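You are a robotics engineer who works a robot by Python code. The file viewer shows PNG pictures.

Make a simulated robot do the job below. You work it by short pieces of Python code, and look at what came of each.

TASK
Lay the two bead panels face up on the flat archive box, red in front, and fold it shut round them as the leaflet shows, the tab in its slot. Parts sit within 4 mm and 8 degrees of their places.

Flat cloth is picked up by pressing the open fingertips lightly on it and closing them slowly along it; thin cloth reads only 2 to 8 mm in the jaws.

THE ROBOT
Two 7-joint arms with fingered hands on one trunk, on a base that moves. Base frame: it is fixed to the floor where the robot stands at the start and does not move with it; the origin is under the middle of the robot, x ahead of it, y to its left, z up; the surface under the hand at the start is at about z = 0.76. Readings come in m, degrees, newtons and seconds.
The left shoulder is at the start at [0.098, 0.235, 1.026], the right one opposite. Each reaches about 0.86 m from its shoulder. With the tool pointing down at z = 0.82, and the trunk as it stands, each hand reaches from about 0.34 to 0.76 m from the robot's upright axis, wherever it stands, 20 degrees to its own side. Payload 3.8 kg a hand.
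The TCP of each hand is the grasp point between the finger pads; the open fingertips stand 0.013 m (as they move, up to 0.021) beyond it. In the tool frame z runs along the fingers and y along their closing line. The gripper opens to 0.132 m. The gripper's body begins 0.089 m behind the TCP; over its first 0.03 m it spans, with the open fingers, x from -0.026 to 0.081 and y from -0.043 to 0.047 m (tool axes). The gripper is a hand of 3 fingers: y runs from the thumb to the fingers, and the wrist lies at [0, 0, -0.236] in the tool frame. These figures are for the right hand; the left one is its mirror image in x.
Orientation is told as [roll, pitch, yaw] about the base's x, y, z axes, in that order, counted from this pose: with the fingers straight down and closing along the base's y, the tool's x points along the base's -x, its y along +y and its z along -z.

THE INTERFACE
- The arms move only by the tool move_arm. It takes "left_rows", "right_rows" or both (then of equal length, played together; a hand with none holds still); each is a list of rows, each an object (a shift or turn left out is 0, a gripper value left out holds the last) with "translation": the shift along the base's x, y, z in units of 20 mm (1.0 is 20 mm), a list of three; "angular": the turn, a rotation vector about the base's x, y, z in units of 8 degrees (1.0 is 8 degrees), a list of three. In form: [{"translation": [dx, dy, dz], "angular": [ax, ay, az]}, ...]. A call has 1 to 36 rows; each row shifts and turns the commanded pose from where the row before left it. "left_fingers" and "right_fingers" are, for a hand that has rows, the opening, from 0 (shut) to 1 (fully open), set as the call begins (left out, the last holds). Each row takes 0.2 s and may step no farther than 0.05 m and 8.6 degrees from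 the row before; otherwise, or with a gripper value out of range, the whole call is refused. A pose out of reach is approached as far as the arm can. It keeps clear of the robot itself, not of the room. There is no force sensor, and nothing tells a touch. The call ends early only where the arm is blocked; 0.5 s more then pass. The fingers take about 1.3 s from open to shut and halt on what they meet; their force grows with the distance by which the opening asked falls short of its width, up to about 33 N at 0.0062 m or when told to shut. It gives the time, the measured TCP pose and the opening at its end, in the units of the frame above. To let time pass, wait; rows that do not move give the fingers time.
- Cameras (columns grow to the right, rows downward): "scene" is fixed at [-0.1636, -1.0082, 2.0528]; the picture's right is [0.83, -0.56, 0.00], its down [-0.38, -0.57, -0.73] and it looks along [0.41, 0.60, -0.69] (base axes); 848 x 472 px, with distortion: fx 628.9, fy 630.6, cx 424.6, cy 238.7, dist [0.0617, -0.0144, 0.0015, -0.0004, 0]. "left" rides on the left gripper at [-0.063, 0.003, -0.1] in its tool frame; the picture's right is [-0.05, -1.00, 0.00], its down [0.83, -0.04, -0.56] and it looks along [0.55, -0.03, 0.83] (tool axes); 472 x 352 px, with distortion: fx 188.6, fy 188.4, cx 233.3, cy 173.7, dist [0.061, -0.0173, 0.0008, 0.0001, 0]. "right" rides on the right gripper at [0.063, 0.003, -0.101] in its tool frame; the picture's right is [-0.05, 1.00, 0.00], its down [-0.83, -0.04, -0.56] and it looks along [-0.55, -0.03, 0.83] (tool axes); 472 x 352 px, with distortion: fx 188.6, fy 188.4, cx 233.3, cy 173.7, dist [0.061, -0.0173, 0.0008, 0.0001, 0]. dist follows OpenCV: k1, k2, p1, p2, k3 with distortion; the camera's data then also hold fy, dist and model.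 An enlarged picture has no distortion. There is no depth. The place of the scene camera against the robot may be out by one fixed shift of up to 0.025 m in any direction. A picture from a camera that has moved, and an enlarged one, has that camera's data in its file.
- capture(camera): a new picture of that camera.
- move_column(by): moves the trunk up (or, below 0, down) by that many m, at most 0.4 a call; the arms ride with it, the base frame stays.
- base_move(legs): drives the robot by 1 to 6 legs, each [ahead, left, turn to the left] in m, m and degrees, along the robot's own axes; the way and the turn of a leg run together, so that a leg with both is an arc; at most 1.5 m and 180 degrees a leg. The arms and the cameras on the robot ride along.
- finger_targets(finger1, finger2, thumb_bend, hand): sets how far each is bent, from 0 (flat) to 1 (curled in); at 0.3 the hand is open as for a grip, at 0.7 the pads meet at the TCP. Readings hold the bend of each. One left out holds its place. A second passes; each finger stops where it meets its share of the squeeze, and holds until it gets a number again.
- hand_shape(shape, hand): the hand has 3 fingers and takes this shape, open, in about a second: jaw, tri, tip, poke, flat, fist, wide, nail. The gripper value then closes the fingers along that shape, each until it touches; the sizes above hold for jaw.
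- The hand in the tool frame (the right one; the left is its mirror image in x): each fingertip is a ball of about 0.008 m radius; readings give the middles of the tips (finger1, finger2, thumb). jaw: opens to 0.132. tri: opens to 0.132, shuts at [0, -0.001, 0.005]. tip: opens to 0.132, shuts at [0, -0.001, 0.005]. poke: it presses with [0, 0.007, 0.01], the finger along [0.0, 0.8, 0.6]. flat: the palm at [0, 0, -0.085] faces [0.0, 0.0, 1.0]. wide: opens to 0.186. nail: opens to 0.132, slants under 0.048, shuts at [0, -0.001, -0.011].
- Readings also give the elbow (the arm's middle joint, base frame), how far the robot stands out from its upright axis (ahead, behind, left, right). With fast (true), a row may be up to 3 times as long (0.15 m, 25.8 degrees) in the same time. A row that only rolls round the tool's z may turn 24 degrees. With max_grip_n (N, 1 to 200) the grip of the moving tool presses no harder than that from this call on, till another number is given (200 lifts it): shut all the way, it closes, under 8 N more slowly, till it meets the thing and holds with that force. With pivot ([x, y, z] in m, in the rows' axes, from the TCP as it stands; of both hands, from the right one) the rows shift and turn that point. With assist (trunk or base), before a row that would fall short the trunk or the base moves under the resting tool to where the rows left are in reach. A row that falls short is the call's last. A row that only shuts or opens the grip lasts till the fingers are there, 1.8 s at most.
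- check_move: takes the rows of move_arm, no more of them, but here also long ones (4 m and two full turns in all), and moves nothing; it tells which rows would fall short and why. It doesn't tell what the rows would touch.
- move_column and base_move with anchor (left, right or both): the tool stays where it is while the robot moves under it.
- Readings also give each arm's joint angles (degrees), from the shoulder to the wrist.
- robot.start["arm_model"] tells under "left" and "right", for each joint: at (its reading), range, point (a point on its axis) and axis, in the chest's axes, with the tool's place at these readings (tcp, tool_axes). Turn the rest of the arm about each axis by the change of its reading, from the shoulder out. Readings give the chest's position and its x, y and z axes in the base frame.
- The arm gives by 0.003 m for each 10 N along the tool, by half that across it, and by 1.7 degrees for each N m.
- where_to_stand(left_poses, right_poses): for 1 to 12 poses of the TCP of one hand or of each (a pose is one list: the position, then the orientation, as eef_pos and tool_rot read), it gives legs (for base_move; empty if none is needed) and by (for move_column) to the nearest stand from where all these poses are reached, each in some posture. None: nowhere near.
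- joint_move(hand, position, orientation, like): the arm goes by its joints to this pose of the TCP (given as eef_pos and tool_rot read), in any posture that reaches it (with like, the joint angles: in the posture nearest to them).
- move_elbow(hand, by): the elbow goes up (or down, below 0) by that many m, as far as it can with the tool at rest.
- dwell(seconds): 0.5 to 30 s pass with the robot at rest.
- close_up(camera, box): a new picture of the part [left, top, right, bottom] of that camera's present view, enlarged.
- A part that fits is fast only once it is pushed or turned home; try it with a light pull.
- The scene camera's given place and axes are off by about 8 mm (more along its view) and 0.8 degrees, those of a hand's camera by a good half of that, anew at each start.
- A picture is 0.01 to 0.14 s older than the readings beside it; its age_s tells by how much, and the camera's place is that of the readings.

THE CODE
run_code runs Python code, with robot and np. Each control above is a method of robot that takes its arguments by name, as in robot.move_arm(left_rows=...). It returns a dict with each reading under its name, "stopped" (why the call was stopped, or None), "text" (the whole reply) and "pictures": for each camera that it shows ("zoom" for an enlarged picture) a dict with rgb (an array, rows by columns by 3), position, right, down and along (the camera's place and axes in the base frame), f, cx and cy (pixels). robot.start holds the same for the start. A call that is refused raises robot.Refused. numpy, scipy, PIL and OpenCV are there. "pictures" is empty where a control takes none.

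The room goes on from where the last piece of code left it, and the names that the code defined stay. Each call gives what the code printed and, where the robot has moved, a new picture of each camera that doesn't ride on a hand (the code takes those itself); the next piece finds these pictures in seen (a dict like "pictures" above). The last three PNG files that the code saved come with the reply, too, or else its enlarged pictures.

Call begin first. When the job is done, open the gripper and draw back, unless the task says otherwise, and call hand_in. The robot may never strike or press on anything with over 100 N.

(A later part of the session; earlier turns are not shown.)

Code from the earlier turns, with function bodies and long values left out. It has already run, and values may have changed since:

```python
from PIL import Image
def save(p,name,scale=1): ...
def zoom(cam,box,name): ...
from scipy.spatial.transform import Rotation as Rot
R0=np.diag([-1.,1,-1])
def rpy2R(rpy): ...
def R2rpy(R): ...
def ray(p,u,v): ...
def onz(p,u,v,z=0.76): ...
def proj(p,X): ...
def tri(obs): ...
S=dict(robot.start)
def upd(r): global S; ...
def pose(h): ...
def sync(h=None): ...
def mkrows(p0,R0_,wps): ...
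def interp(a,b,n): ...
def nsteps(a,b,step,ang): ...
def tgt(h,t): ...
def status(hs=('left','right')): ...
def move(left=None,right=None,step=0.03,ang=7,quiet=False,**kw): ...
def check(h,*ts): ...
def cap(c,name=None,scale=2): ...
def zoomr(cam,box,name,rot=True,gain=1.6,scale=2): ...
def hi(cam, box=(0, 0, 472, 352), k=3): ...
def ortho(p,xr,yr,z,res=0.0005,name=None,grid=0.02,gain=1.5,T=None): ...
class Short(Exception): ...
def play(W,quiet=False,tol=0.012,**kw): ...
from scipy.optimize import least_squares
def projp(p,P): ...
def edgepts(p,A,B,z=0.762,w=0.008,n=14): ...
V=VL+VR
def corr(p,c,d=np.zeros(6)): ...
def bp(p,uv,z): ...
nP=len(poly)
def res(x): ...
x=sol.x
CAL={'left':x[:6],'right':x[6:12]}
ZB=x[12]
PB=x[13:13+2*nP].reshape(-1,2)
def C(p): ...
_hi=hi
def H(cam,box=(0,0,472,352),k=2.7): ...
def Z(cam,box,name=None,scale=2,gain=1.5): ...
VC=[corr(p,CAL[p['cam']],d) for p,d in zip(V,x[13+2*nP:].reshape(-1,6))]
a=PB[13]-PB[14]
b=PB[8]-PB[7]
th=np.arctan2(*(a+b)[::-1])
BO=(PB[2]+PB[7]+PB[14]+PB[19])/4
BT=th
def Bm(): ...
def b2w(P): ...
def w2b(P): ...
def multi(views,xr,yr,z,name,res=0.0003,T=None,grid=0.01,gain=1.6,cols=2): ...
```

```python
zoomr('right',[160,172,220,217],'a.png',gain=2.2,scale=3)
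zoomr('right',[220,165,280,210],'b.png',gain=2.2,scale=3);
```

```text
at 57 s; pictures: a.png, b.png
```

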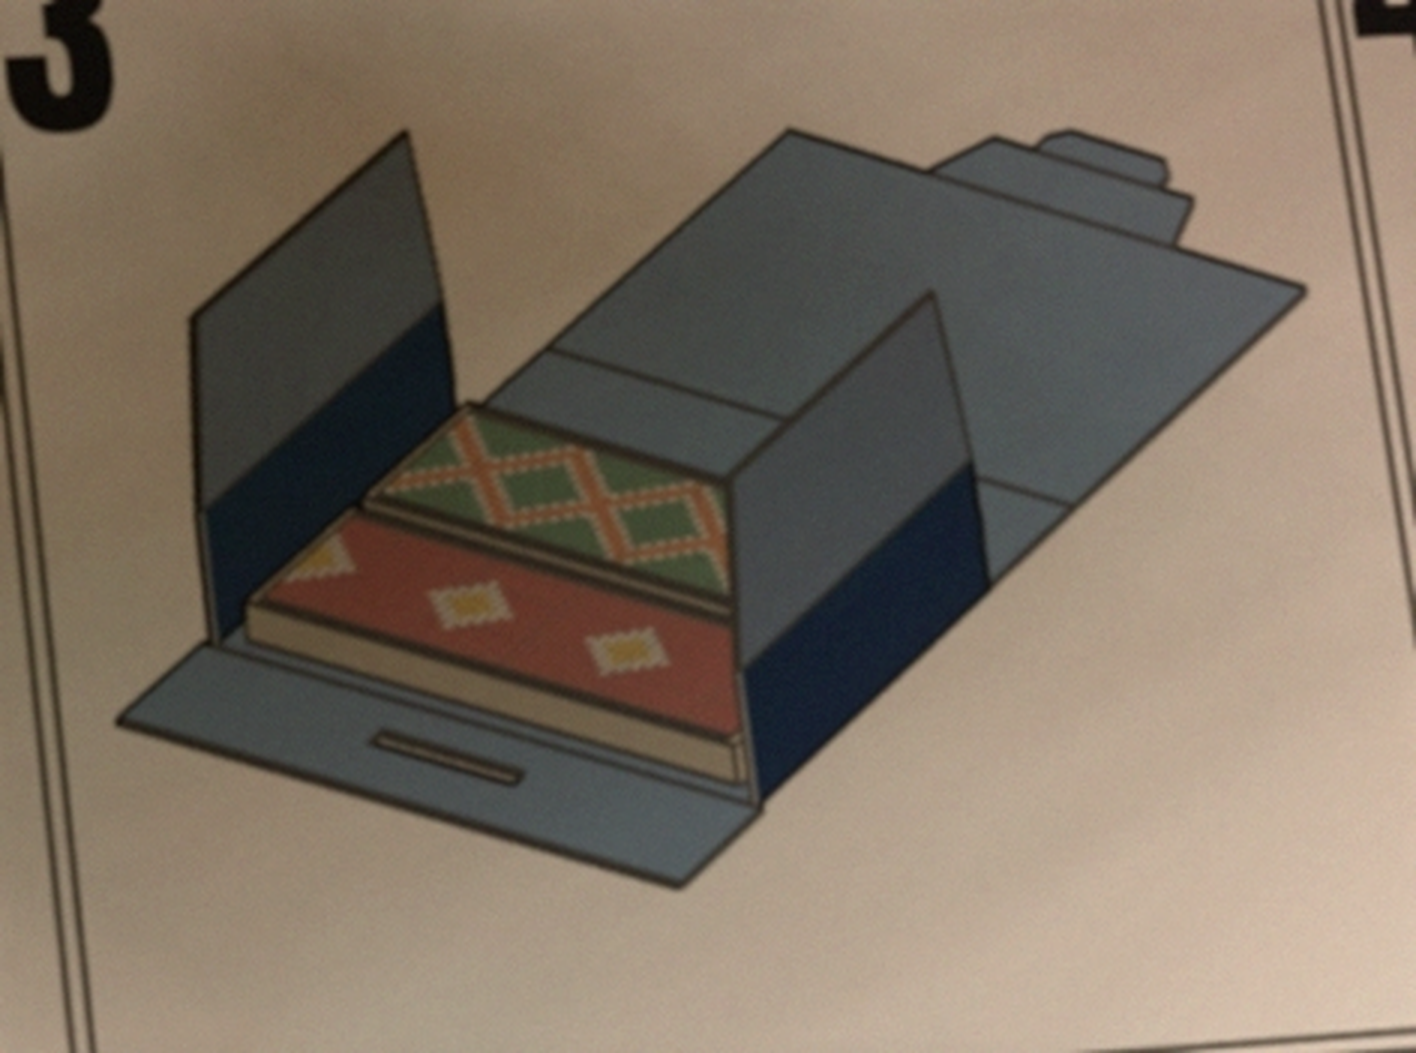

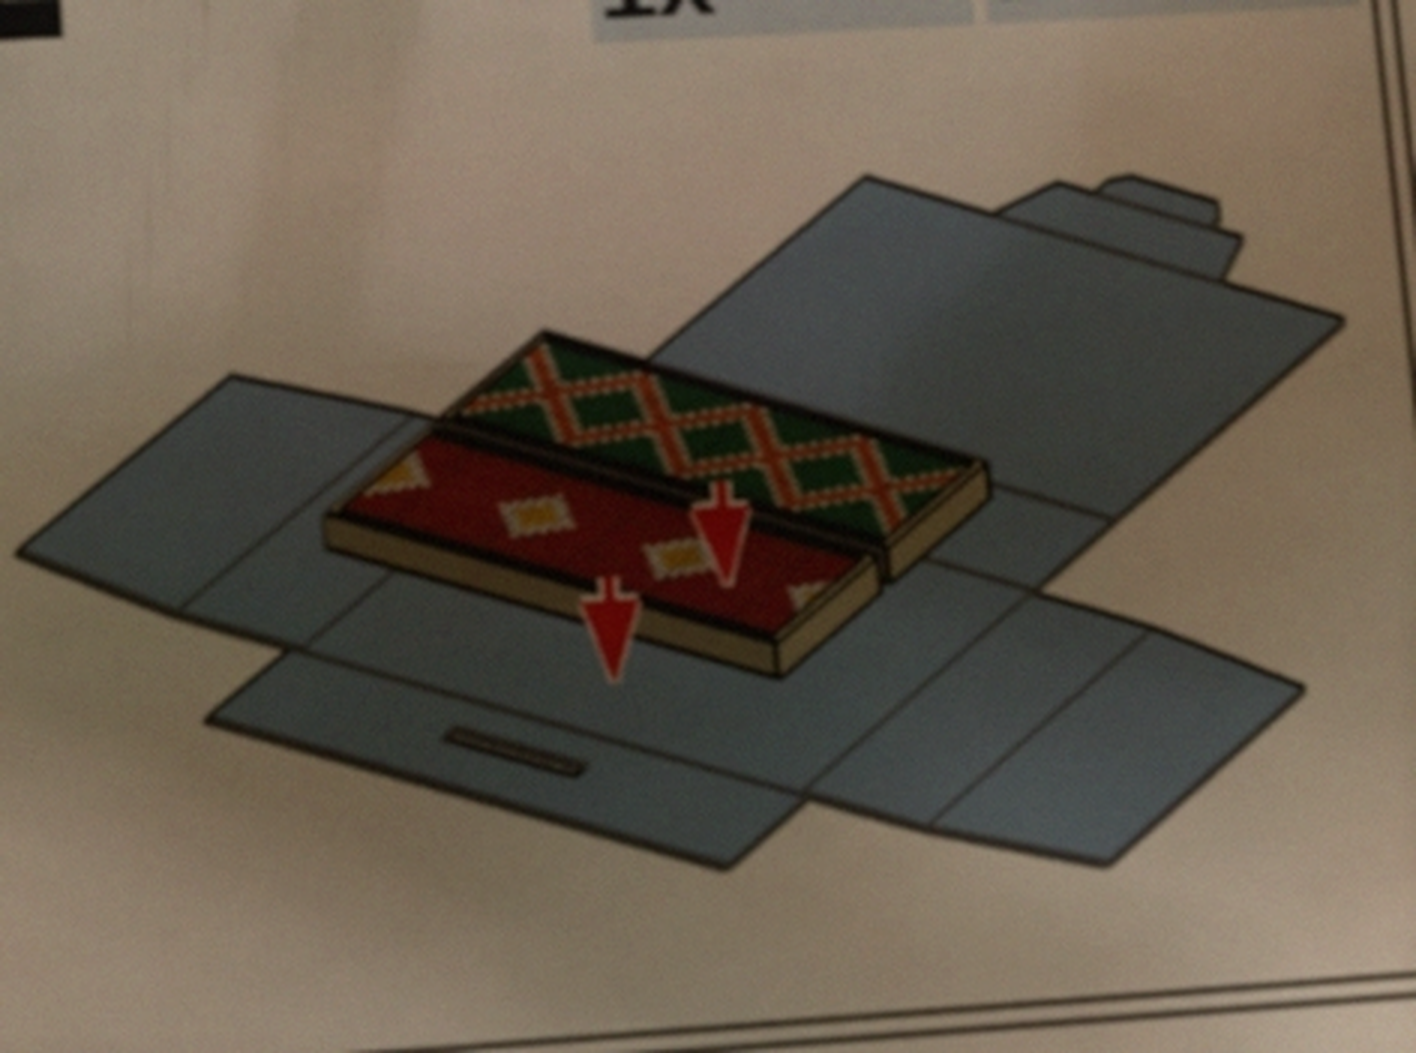

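```python
P3=np.array([(-109.4,90.4,0),(-109.4,-90.4,0),(245,87.5,0),(245,-87.5,0),(-56,88,103),(56,88,103),(-56,-88,103),(56,-88,103),(-64,88,43),(64,88,43),(-64,-88,43),(64,-88,43),(111.5,87.5,0),(111.5,-87.5,0),(-65,-90.4,0),(-65,90.4,0),(271,-33.5,0),(271,33.5,0)])
U3=np.array([(119,720),(681,886),(789,129),(1305,289),(193,317),(406,131),(732,480),(932,291),(203,513),(441,301),(742,673),(972,461),(549,349),(1074,508),(763,806),(207,644),(1193,198),(995,138)])
def pj(m,P):
    M=np.r_[m,1].reshape(3,4); q=np.c_[P,np.ones(len(P))]@M.T; return q[:,:2]/q[:,2:]
A=np.linalg.lstsq(np.c_[P3,np.ones(len(P3))],U3,rcond=None)[0].T
s_=least_squares(lambda m:(pj(m,P3)-U3).ravel(),np.r_[A.ravel(),0,0,0],x_scale='jac'); print(np.round(s_.fun,1))
def inv(uv,z): return least_squares(lambda a:pj(s_.x,np.array([[a[0],a[1],z]]))[0]-uv,[0,0]).x
for n,uv,z in[('red bot FL',(247,639),0),('red bot FR',(738,783),0),('red top FL',(245,602),13),('red top FR',(735,742),13),('red top BL',(356,509),13),('green top FL',(365,496),13),('green top BL',(468,402),13),('d1',(470,605),13),('d2',(627,650),13),('gx1',(481,468),13),('gx2',(597,502),13),('gx3',(714,536),13)]:
    print(n,inv(np.array(uv),z).round(1))
multi([VC[0],VC[5],VC[4],VC[7]],(0.13,0.21),(0.14,0.34),ZB+0.0125,'a.png',T=b2w,grid=0.01)
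multi([VC[0],VC[10],VC[12],VC[11]],(0.005,0.085),(-0.39,-0.19),ZB+0.0125,'b.png',T=b2w,grid=0.01)
```

```text
[ 2.3  1.   0.5 -0.9  0.9  1.4  0.4 -0.   1.3  0.  -1.4  1.  -0.3 -1.3
  1.6  2.5 -2.4 -0.1  0.8 -3.  -1.2  0.4  0.2 -2.6 -1.6 -0.5 -1.3 -0.7
  0.4  2.3 -0.2  0.2 -0.5  0.6  0.8 -0.1]
red bot FL [-57.6  82. ]
red bot FR [-57.2 -77.3]
red top FL [-58.5  80.6]
red top FR [-56.3 -77.5]
red top BL [-2.9 78.8]
green top FL [ 4.1 80.1]
green top BL [59.8 80.5]
d1 [-30.4  24.9]
d2 [-29.7 -26. ]
gx1 [32.  59.3]
gx2 [32.3 21.4]
gx3 [ 32.8 -16.9]
at 57 s; pictures: a.png, b.png
```

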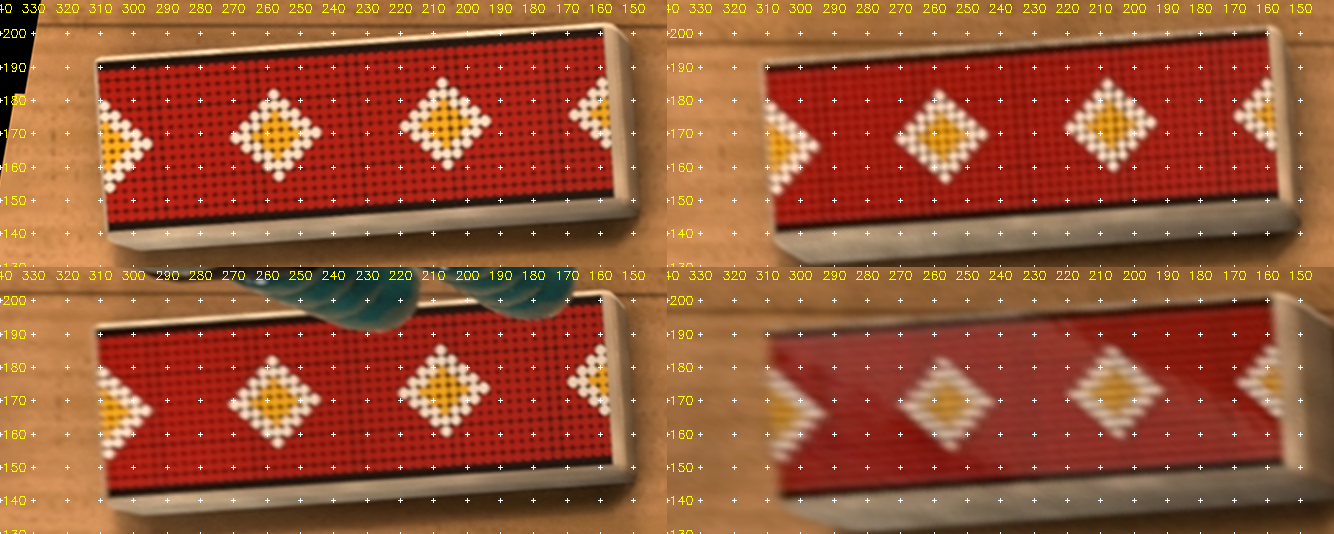

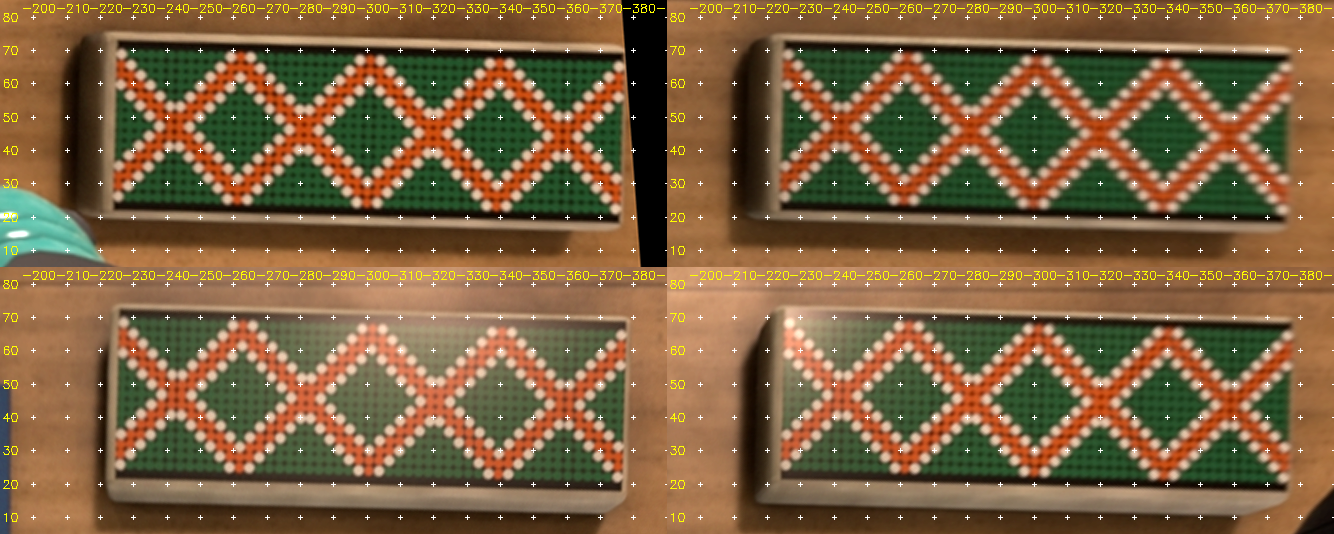

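```python
def Rx(a): return Rot.from_euler('x',a,degrees=True).as_matrix()
def Ry(a): return Rot.from_euler('y',a,degrees=True).as_matrix()
def Rz(a): return Rot.from_euler('z',a,degrees=True).as_matrix()
move(right=([0.45,-0.08,0.92],[0,0,0]))
move(right=([0.45,-0.05,0.88],[0,0,90]),left=([0.45,0.12,0.86],Rx(-45)@Rz(90)@R0))
def grip(h,g,n=1,**kw):
    r=upd(robot.move_arm(**{h+'_rows':[{}]*n,h+'_fingers':g},**kw)); return r
def tips(h): return np.array(S[h+'_fingertips'])
def wtips(h):
    p,R=pose(h); return tips(h)@R.T+p
def shape(h,s): return upd(robot.hand_shape(shape=s,hand=h))
ims=[]
for s,gs in [('jaw',[1,0.75,0.5,0.25,0]),('nail',[1,0.5,0.36,0.2,0]),('wide',[1,0.9,0.8])]:
    shape('right',s)
    for g in gs:
        grip('right',g); print(s,g,S['right_finger_gap'],S['right_bend'],np.round(tips('right')*1000,1).tolist())
        if (s,g) in[('jaw',1),('jaw',0),('nail',0.36),('nail',0)]: ims.append(Z('left',[120,90,350,262],gain=1.8))
Image.fromarray(np.clip(1.8*np.vstack([np.hstack([ims[0]['rgb'],ims[1]['rgb']]),np.hstack([ims[2]['rgb'],ims[3]['rgb']])]),0,255).astype(np.uint8)).resize((1416,1056)).save('a.png')
```

```text
right [ 0.4485 -0.079   0.9179] [0.1 0.1 0. ] err mm [-1.5  1.  -2.1] deg [ 0.1  0.1 -0. ] gap 0.1321 q [ 121   56  -63  110  104 -101   -7]
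left [0.4507 0.1201 0.8599] [ 0.  45.3 90.1] err mm [ 0.7  0.1 -0.1] deg [-0.3 -0.   0.1] gap 0.1319 q [ 94  89 -65 121 -54  48  40]
right [ 0.4506 -0.0489  0.8775] [-0.1  0.1 90.4] err mm [ 0.6  1.1 -2.5] deg [-0.1 -0.1  0.4] gap 0.1321 q [ 113   49  -61  110   95 -102  -94]
jaw 1 0.1321 [0.3, 0.3, 0.3] [[11.7, 74.4, 4.9], [-12.7, 74.1, 5.5], [0.4, -75.2, 4.4]]
jaw 0.75 0.0944 [0.41, 0.41, 0.42] [[11.3, 57.1, 4.7], [-12.4, 57.6, 5.1], [-0.9, -57.8, 3.9]]
jaw 0.5 0.0652 [0.5, 0.5, 0.5] [[12.4, 40.9, 4.6], [-11.8, 41.1, 4.7], [0.5, -41.5, 4.8]]
jaw 0.25 0.0338 [0.6, 0.6, 0.6] [[12.7, 24.0, 5.2], [-11.6, 24.3, 4.7], [-0.3, -24.6, 4.0]]
jaw 0 0.0 [0.73, 0.73, 0.72] [[11.4, 1.5, 4.0], [-12.0, 0.6, 3.2], [0.3, -2.2, 2.1]]
nail 1 0.1322 [0.3, 0.3, 0.3] [[11.8, 73.9, 6.1], [-12.4, 74.1, 5.6], [-0.8, -74.7, 4.6]]
nail 0.5 0.0665 [0.51, 0.51, 0.45] [[12.7, 40.9, 2.3], [-12.4, 40.3, 1.9], [-0.4, -40.1, 0.2]]
nail 0.36 0.0474 [0.6, 0.6, 0.42] [[12.4, 31.0, -10.1], [-12.0, 30.7, -10.4], [0.1, -33.3, -10.2]]
nail 0.2 0.0248 [0.7, 0.7, 0.52] [[12.2, 19.1, -11.5], [-11.9, 19.0, -11.8], [-0.6, -21.8, -12.7]]
nail 0 0.0 [0.78, 0.78, 0.9] [[12.1, 0.6, -13.1], [-12.2, 0.9, -13.4], [0.0, -4.8, -15.2]]
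wide 1 0.1849 [0.03, 0.03, 0.0] [[12.2, 100.7, -11.8], [-12.3, 100.7, -12.2], [0.2, -102.0, -16.4]]
wide 0.9 0.1666 [0.15, 0.15, 0.03] [[11.1, 90.1, -6.9], [-12.3, 90.6, -5.9], [0.9, -92.0, -6.9]]
wide 0.8 0.1457 [0.27, 0.27, 0.26] [[11.8, 77.0, 2.2], [-12.2, 77.2, 2.2], [-0.6, -76.8, 2.7]]
at 81 s; pictures: scene, a.png
```

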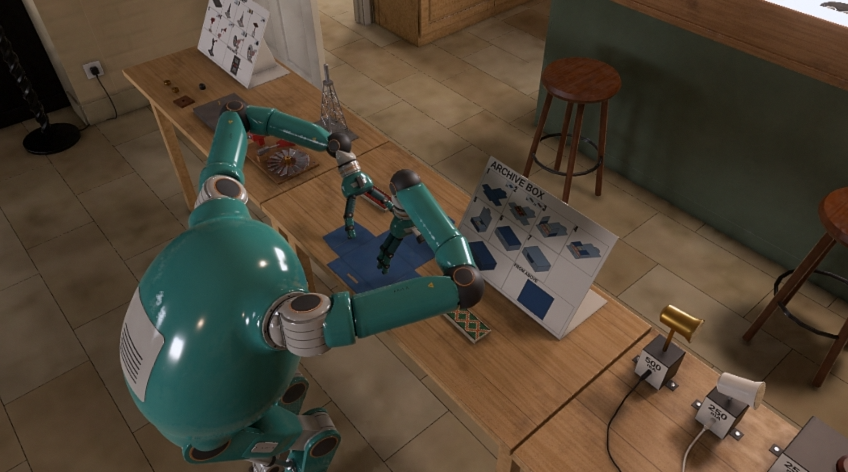

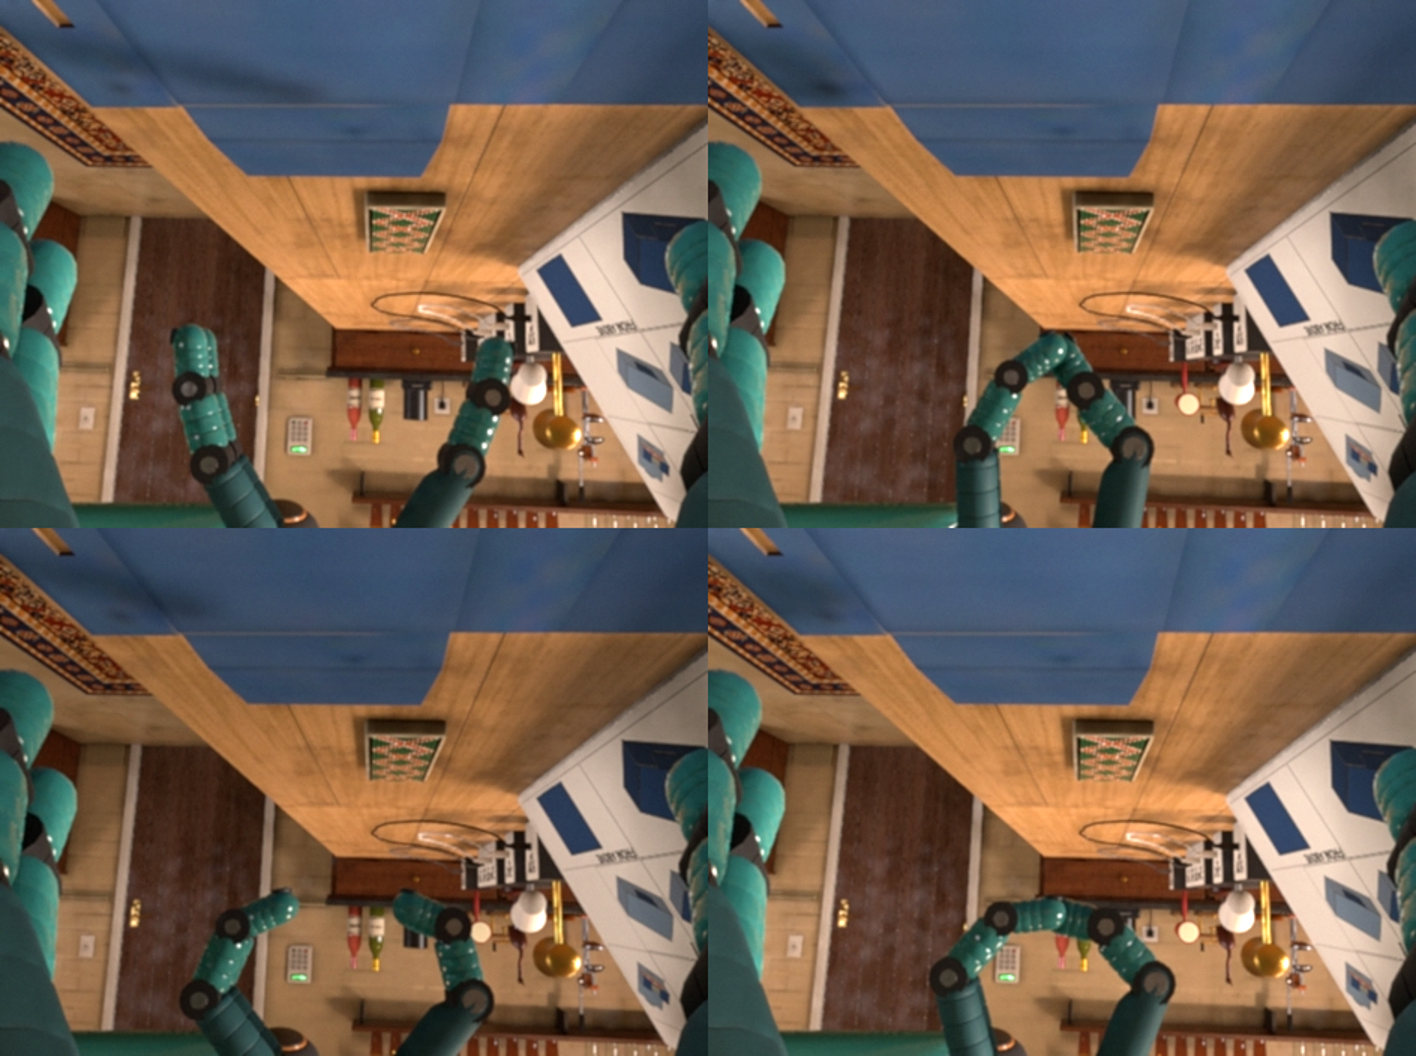

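```python
def side(p,h,yr,zr,x,res=0.0003,grid=0.01,gain=2.2):
    # view on the tool's y-z plane, tool z downward
    P0,R=pose(h)
    T=lambda P:np.c_[np.full(len(P),x),P[:,1],-P[:,0]]@R.T+P0
    ortho(p,(-zr[1],-zr[0]),yr,0,res=res,name='t.png',T=T,grid=grid,gain=gain)
    im=np.array(Image.open('t.png')); import os; os.remove('t.png'); return im
def tile(ims,name,cols=2):
    ims=list(ims)
    while len(ims)%cols: ims.append(ims[0]*0)
    Image.fromarray(np.vstack([np.hstack(ims[i:i+cols]) for i in range(0,len(ims),cols)])).save(name)
out=[]
for s,g in [('nail',0.36),('nail',0.45),('jaw',0.12),('tip',0.0),('poke',None),('flat',None),('fist',None),('jaw',1)]:
    shape('right',s)
    if g is not None: grip('right',g)
    print(s,g,S['right_finger_gap'],S['right_bend'],np.round(tips('right')*1000,1).tolist())
    p=H('left',(150,180,310,290),k=3)
    out.append(side(p,'right',(-0.09,0.09),(-0.09,0.03),-0.005,res=0.00027))
tile(out[:4],'a.png');tile(out[4:],'b.png')
```

```text
nail 0.36 0.048 [0.6, 0.6, 0.42] [[12.6, 31.1, -10.7], [-11.7, 31.3, -10.5], [0.1, -32.5, -10.4]]
nail 0.45 0.0601 [0.55, 0.55, 0.42] [[11.9, 34.5, -3.4], [-12.6, 34.4, -2.9], [0.4, -36.1, -2.6]]
jaw 0.12 0.018 [0.68, 0.68, 0.64] [[12.2, 13.2, 3.9], [-11.7, 12.8, 3.6], [-0.4, -15.8, 2.0]]
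tip 0.0 0.0001 [0.72, 0.72, 0.7] [[12.3, 3.0, 5.2], [-12.3, 2.3, 5.0], [-0.5, -5.3, 3.2]]
poke None 0.0001 [0.72, 0.72, 1.0] [[11.4, 16.3, -17.0], [-12.0, 15.1, -18.6], [-0.7, 27.3, -12.9]]
flat None 0.1261 [0.64, 0.64, 0.16] [[11.3, 11.9, 14.1], [-11.6, 10.8, 13.5], [-0.1, 19.5, 3.4]]
fist None 0.0 [1.0, 1.0, 0.91] [[11.4, -36.0, -74.9], [-11.3, -36.8, -74.8], [-0.3, 8.6, -4.2]]
jaw 1 0.0581 [0.96, 0.96, 0.32] [[12.1, -43.9, -27.9], [-12.4, -43.7, -27.9], [0.4, -27.1, 12.7]]
at 103 s; pictures: scene, a.png, b.png
```

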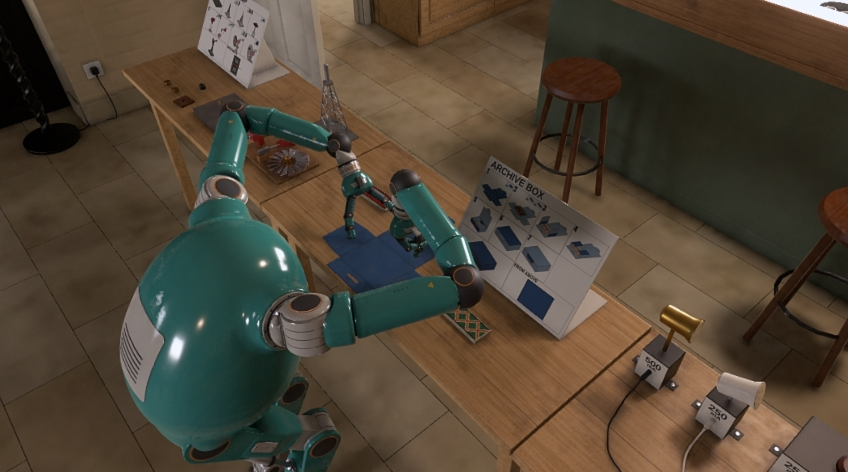

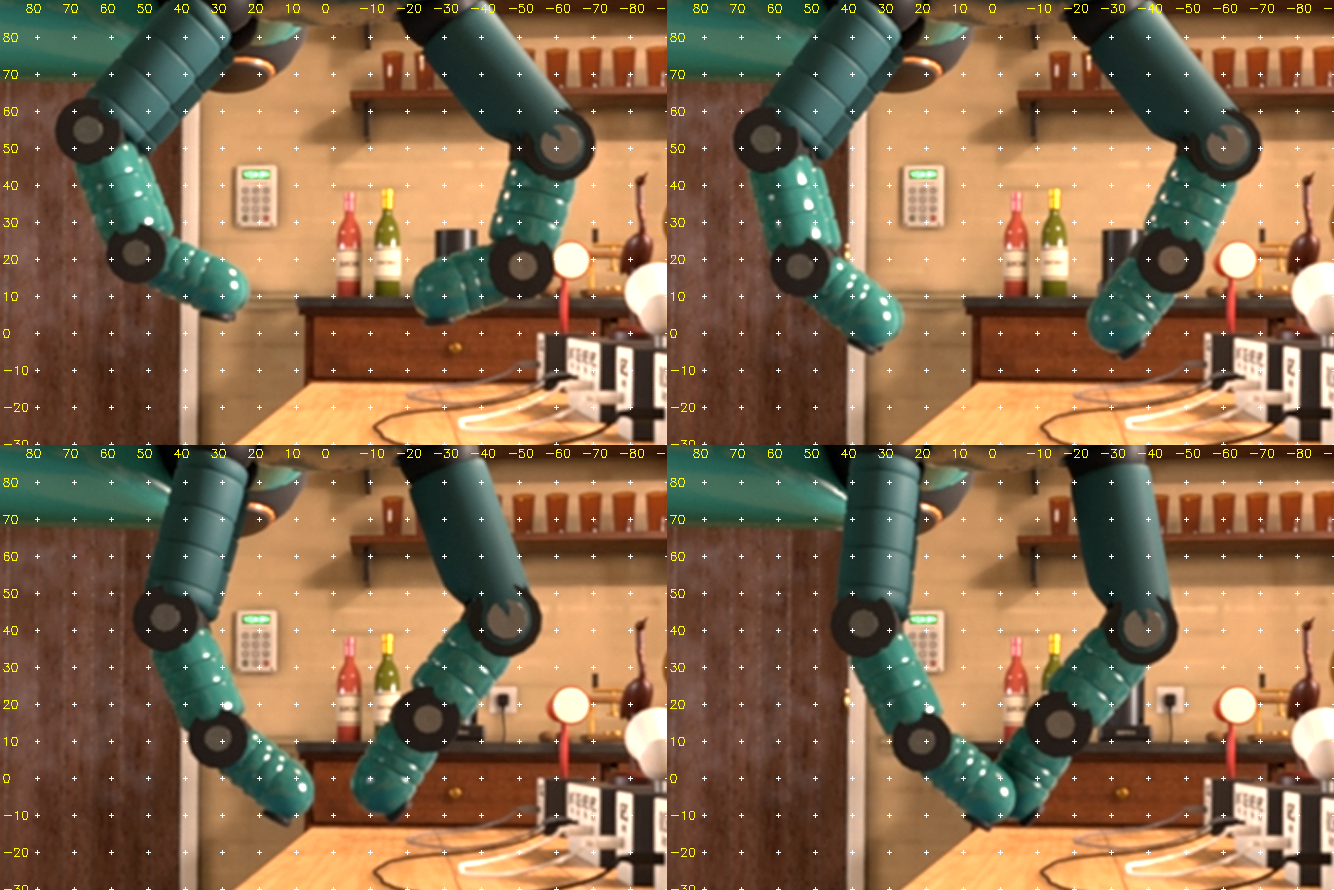

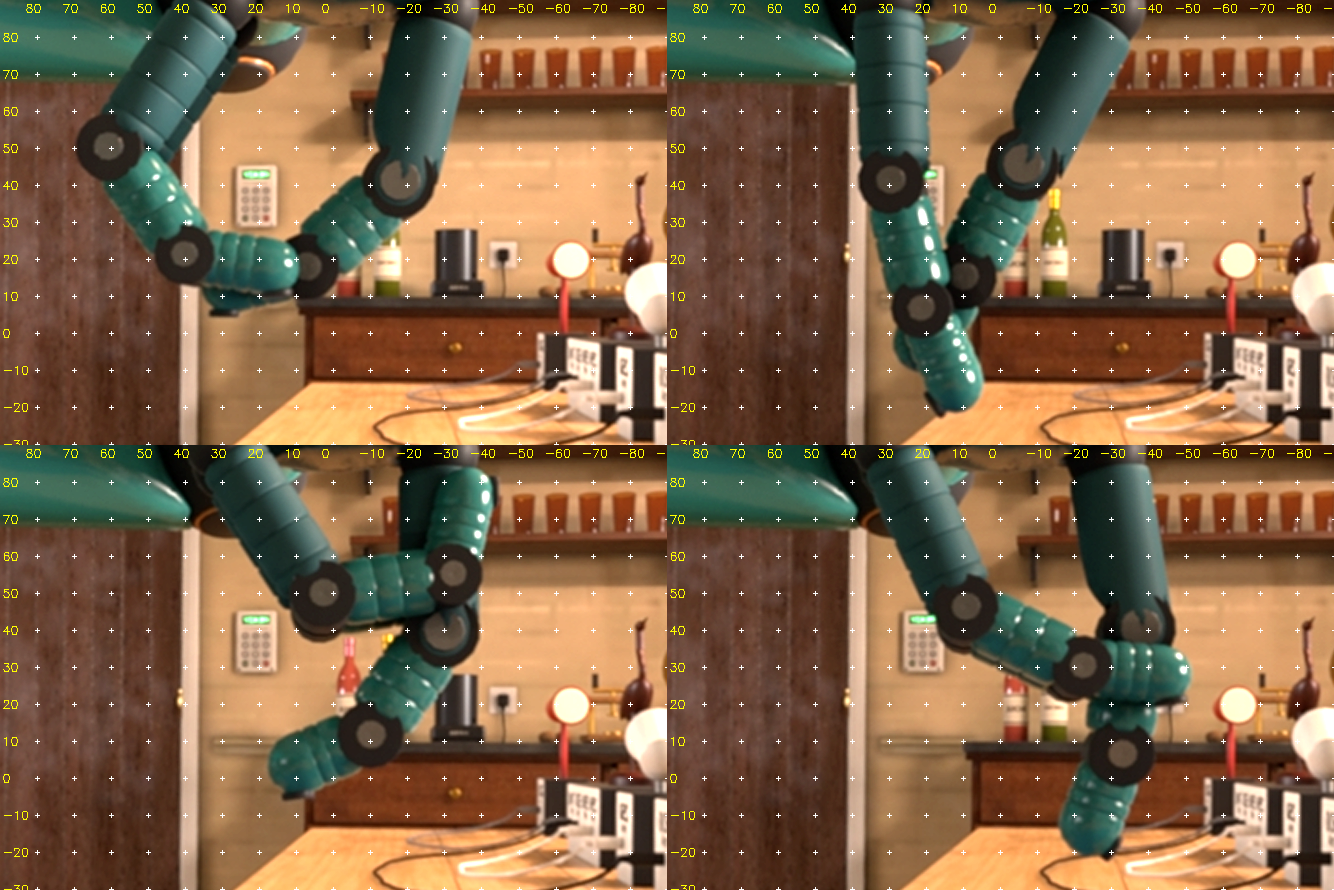

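```python
def fs(h): print(h,S[h+'_shape'],S[h+'_finger_gap'],S[h+'_bend'],np.round(tips(h)*1000,1).tolist())
upd(robot.dwell(seconds=2)); fs('right')
r=upd(robot.finger_targets(finger1=0.3,finger2=0.3,hand='right')); fs('right'); print(r['stopped'])
p=H('left',(150,180,310,290),k=3); tile([side(p,'right',(-0.09,0.09),(-0.12,0.03),-0.005,res=0.00027)],'a.png',1)
```

```text
right jaw 0.0581 [0.95, 0.95, 0.32] [[12.3, -43.2, -26.2], [-11.8, -43.0, -25.4], [-0.1, -24.9, 12.9]]
right fingers 0.0332 [0.98, 0.98, 0.32] [[12.5, -45.6, -31.0], [-11.8, -45.4, -31.5], [0.0, -29.9, 12.9]]
None
at 108 s; pictures: scene, a.png
```

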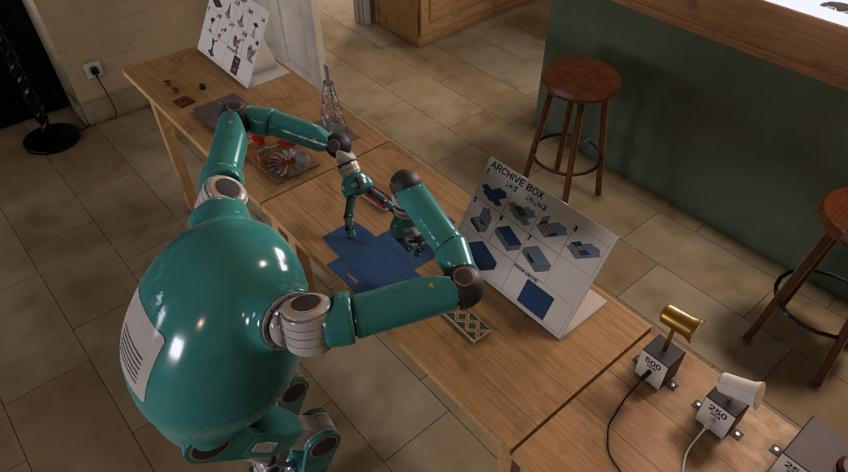

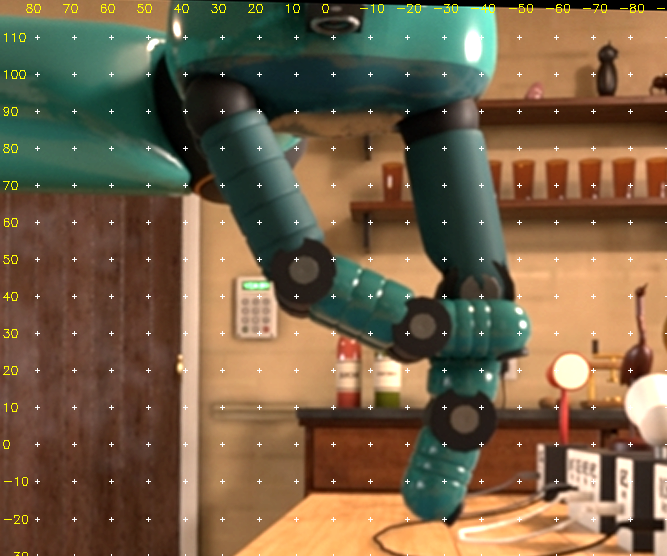

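```python
r=upd(robot.finger_targets(thumb_bend=0.0,hand='right')); fs('right')
upd(robot.dwell(seconds=1)); fs('right')
print([l for l in r['text'].split('\n') if not any(l.startswith(k) for k in S if k!='t')])
p=H('left',(150,180,310,290),k=3); tile([side(p,'right',(-0.09,0.09),(-0.12,0.03),-0.005,res=0.00027)],'a.png',1)
```

```text
right fingers 0.0336 [0.99, 0.99, 0.31] [[12.2, -49.1, -31.1], [-12.2, -48.9, -31.1], [-0.6, -35.2, 13.4]]
right fingers 0.0334 [0.99, 0.99, 0.31] [[11.8, -50.6, -31.6], [-11.9, -50.4, -31.8], [0.5, -35.9, 13.3]]
['t: 108.7']
at 110 s; pictures: scene, a.png
```

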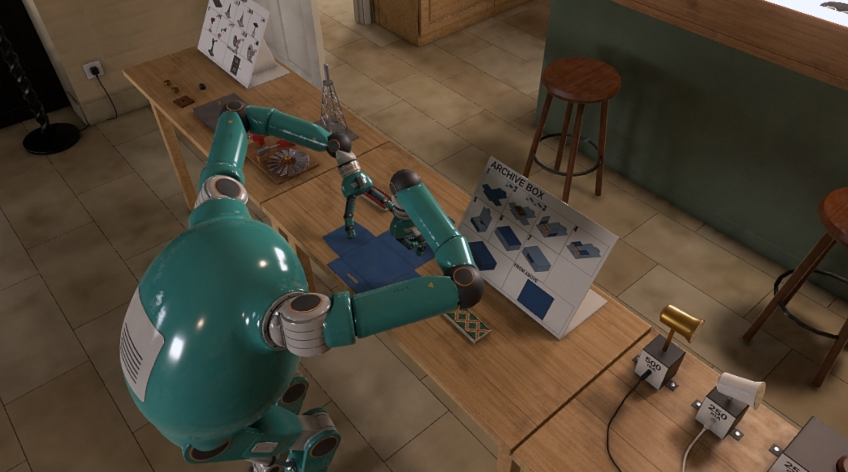

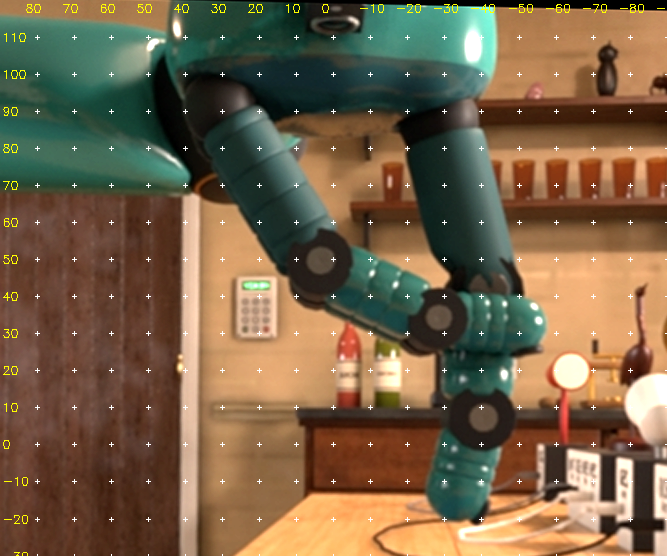

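```python
out=[]
def prof(h='right'):
    p=H('left',(150,180,310,290),k=3); out.append(side(p,h,(-0.09,0.09),(-0.12,0.03),-0.005,res=0.00027))
shape('right','fist'); fs('right'); upd(robot.dwell(seconds=1)); fs('right'); prof()
r=upd(robot.finger_targets(thumb_bend=0.0,hand='right')); fs('right')
upd(robot.dwell(seconds=1)); fs('right'); prof()
tile(out,'a.png')
```

```text
right fist 0.0 [1.0, 1.0, 0.92] [[13.1, -35.6, -74.9], [-12.2, -34.9, -75.9], [0.7, 10.5, -6.1]]
right fist 0.0 [1.0, 1.0, 0.93] [[11.8, -33.1, -75.9], [-12.3, -34.1, -76.5], [-0.2, 10.3, -7.1]]
right fingers 0.0855 [1.0, 1.0, 0.18] [[12.4, -35.1, -87.9], [-12.6, -36.6, -88.3], [-0.8, -72.4, 4.5]]
right fingers 0.0859 [1.0, 1.0, 0.03] [[12.0, -36.1, -89.6], [-12.0, -35.7, -90.7], [0.3, -94.1, -7.8]]
at 115 s; pictures: scene, a.png
```

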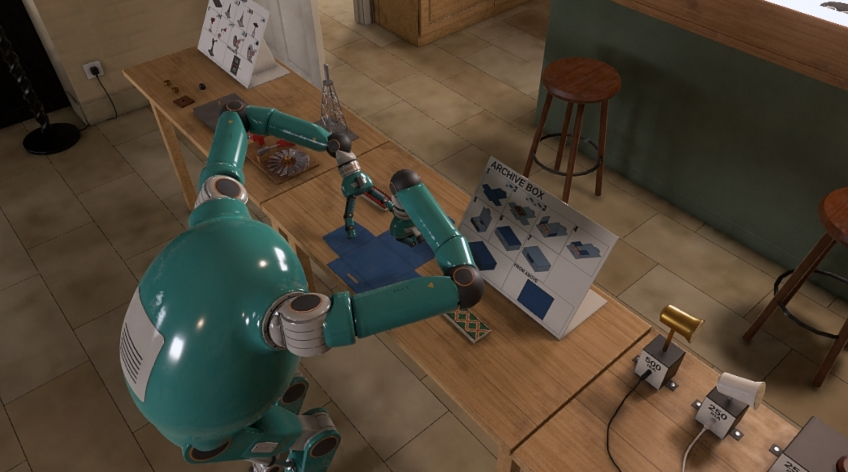

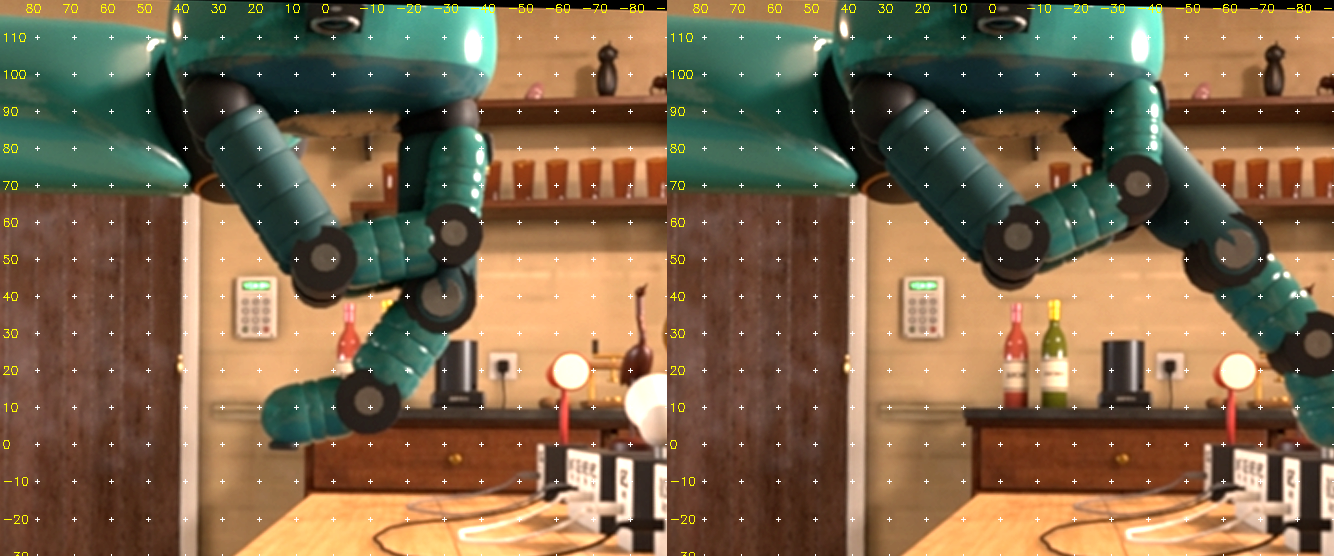

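```python
r=upd(robot.finger_targets(finger1=0.3,finger2=0.3,hand='right')); fs('right')
upd(robot.dwell(seconds=2)); fs('right')
out=[];prof();tile(out,'a.png',1)
```

```text
right fingers 0.079 [1.0, 1.0, 0.1] [[11.8, -41.3, -84.3], [-12.1, -42.5, -84.2], [0.3, -90.6, -4.9]]
right fingers 0.0787 [1.0, 1.0, 0.1] [[11.8, -41.3, -84.3], [-12.5, -41.7, -83.1], [0.3, -90.6, -4.9]]
at 118 s; pictures: scene, a.png
```

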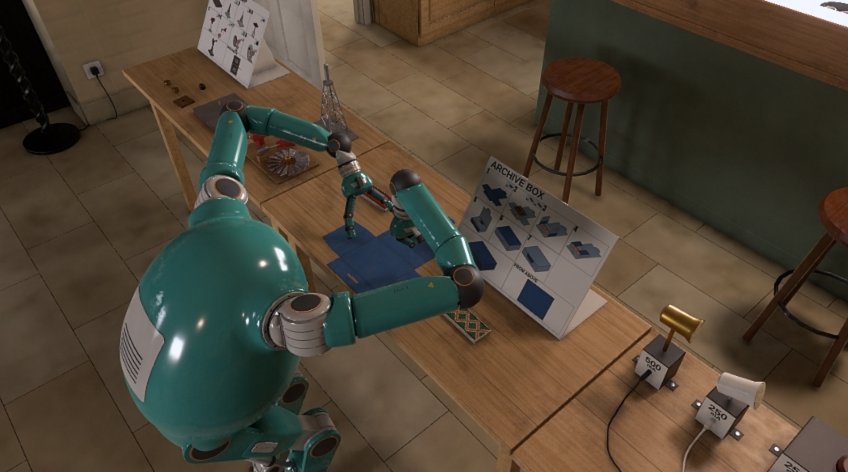

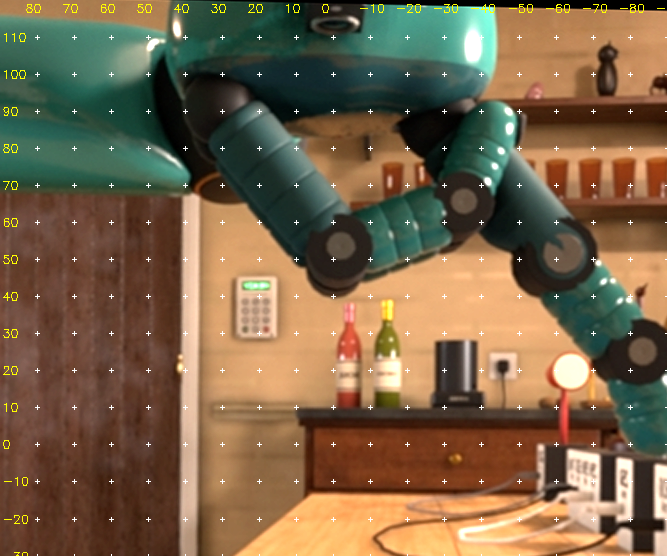

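```python
out=[]
r=upd(robot.finger_targets(finger1=1,finger2=1,hand='right')); fs('right')
r=upd(robot.finger_targets(thumb_bend=1.0,hand='right')); fs('right')
upd(robot.dwell(seconds=2)); fs('right'); prof()
r=upd(robot.finger_targets(finger1=0.2,finger2=0.2,hand='right')); fs('right')
upd(robot.dwell(seconds=2)); fs('right'); prof()
tile(out,'a.png')
```

```text
right fingers 0.0797 [1.0, 1.0, 0.13] [[11.8, -40.7, -84.1], [-12.2, -41.1, -83.6], [0.2, -89.0, -4.3]]
right fingers 0.0741 [1.0, 1.0, 0.32] [[12.3, -31.7, -77.2], [-12.1, -32.0, -76.5], [-0.2, -2.8, 6.6]]
right fingers 0.0621 [1.0, 1.0, 1.0] [[11.8, -29.7, -76.3], [-12.6, -30.9, -76.0], [-0.3, 20.2, -19.3]]
right fingers 0.0531 [1.0, 1.0, 1.0] [[11.8, -29.7, -76.3], [-12.6, -30.9, -76.0], [0.1, 24.2, -37.4]]
right fingers 0.0531 [1.0, 1.0, 0.99] [[11.8, -29.7, -76.3], [-12.6, -30.9, -76.0], [0.1, 24.2, -37.4]]
at 125 s; pictures: scene, a.png
```

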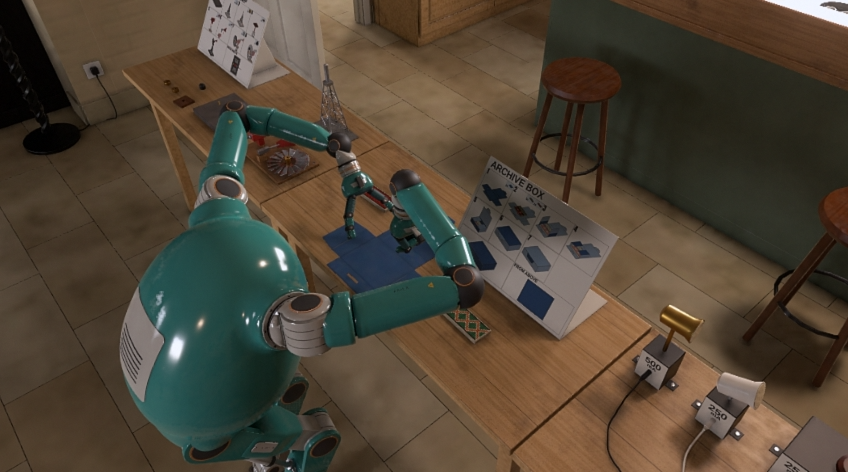

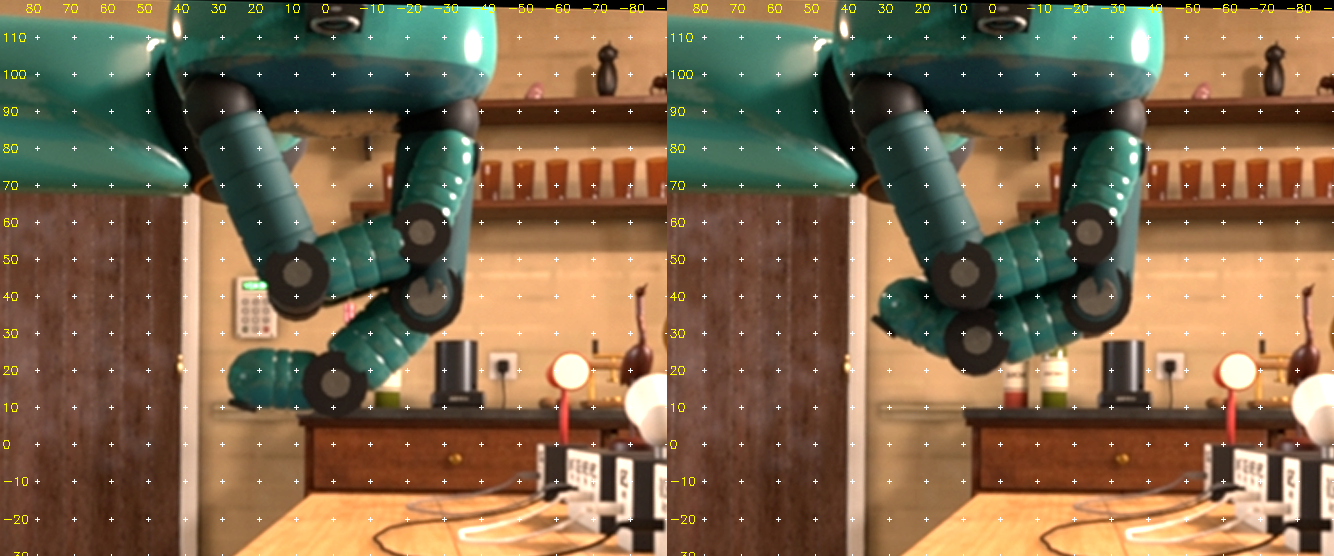

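```python
out=[]
shape('right','poke'); fs('right')
upd(robot.dwell(seconds=2)); fs('right'); prof()
tile(out,'a.png',1)
```

```text
right poke 0.0 [1.0, 1.0, 0.33] [[12.3, -26.6, -65.9], [-11.9, -25.7, -66.2], [-0.2, 18.3, -1.7]]
right poke 0.0 [1.0, 1.0, 0.33] [[11.8, -24.9, -65.4], [-12.6, -25.1, -65.9], [0.0, 19.7, -3.1]]
at 129 s; pictures: scene, a.png
```

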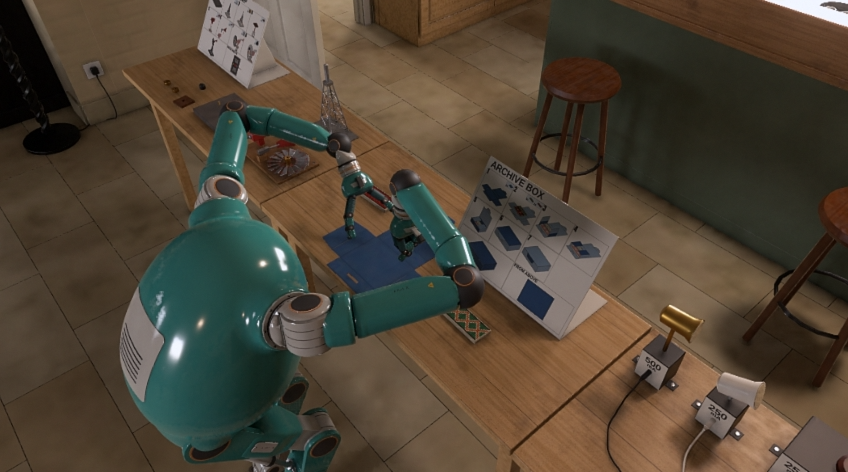

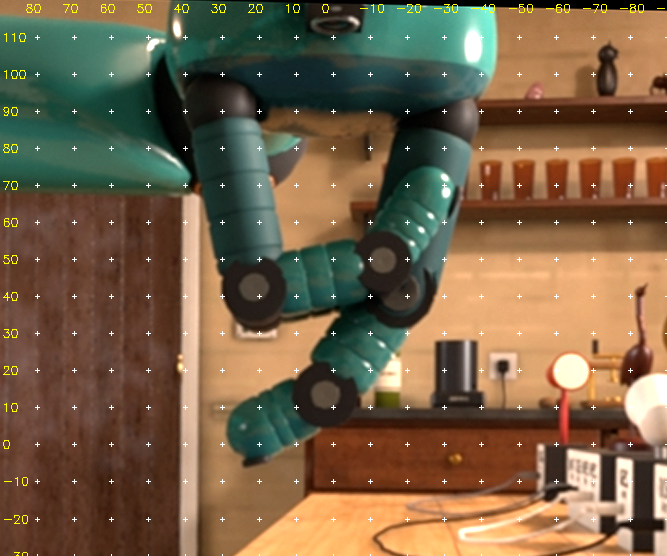

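```python
out=[]
shape('right','nail'); fs('right')
grip('right',0.36); fs('right')
for i in range(3):
    upd(robot.dwell(seconds=5)); fs('right')
prof()
tile(out,'a.png',1)
```

```text
right nail 0.0579 [1.0, 1.0, 0.3] [[11.8, -41.7, -52.2], [-11.9, -42.7, -51.7], [0.8, -32.5, 13.7]]
right nail 0.0 [1.0, 1.0, 0.83] [[11.9, -37.8, -52.6], [-11.2, -37.4, -52.3], [0.2, 3.6, -0.1]]
right nail 0.0 [1.0, 1.0, 0.86] [[12.0, -37.3, -52.4], [-12.3, -36.7, -52.9], [0.3, 15.7, -25.2]]
right nail 0.0 [1.0, 1.0, 0.87] [[11.8, -36.4, -52.7], [-11.8, -35.9, -52.6], [-0.3, 15.0, -25.9]]
right nail 0.0 [1.0, 1.0, 0.92] [[11.8, -36.4, -52.7], [-11.8, -35.9, -52.6], [-0.2, 19.3, -27.2]]
at 148 s; pictures: scene, a.png
```

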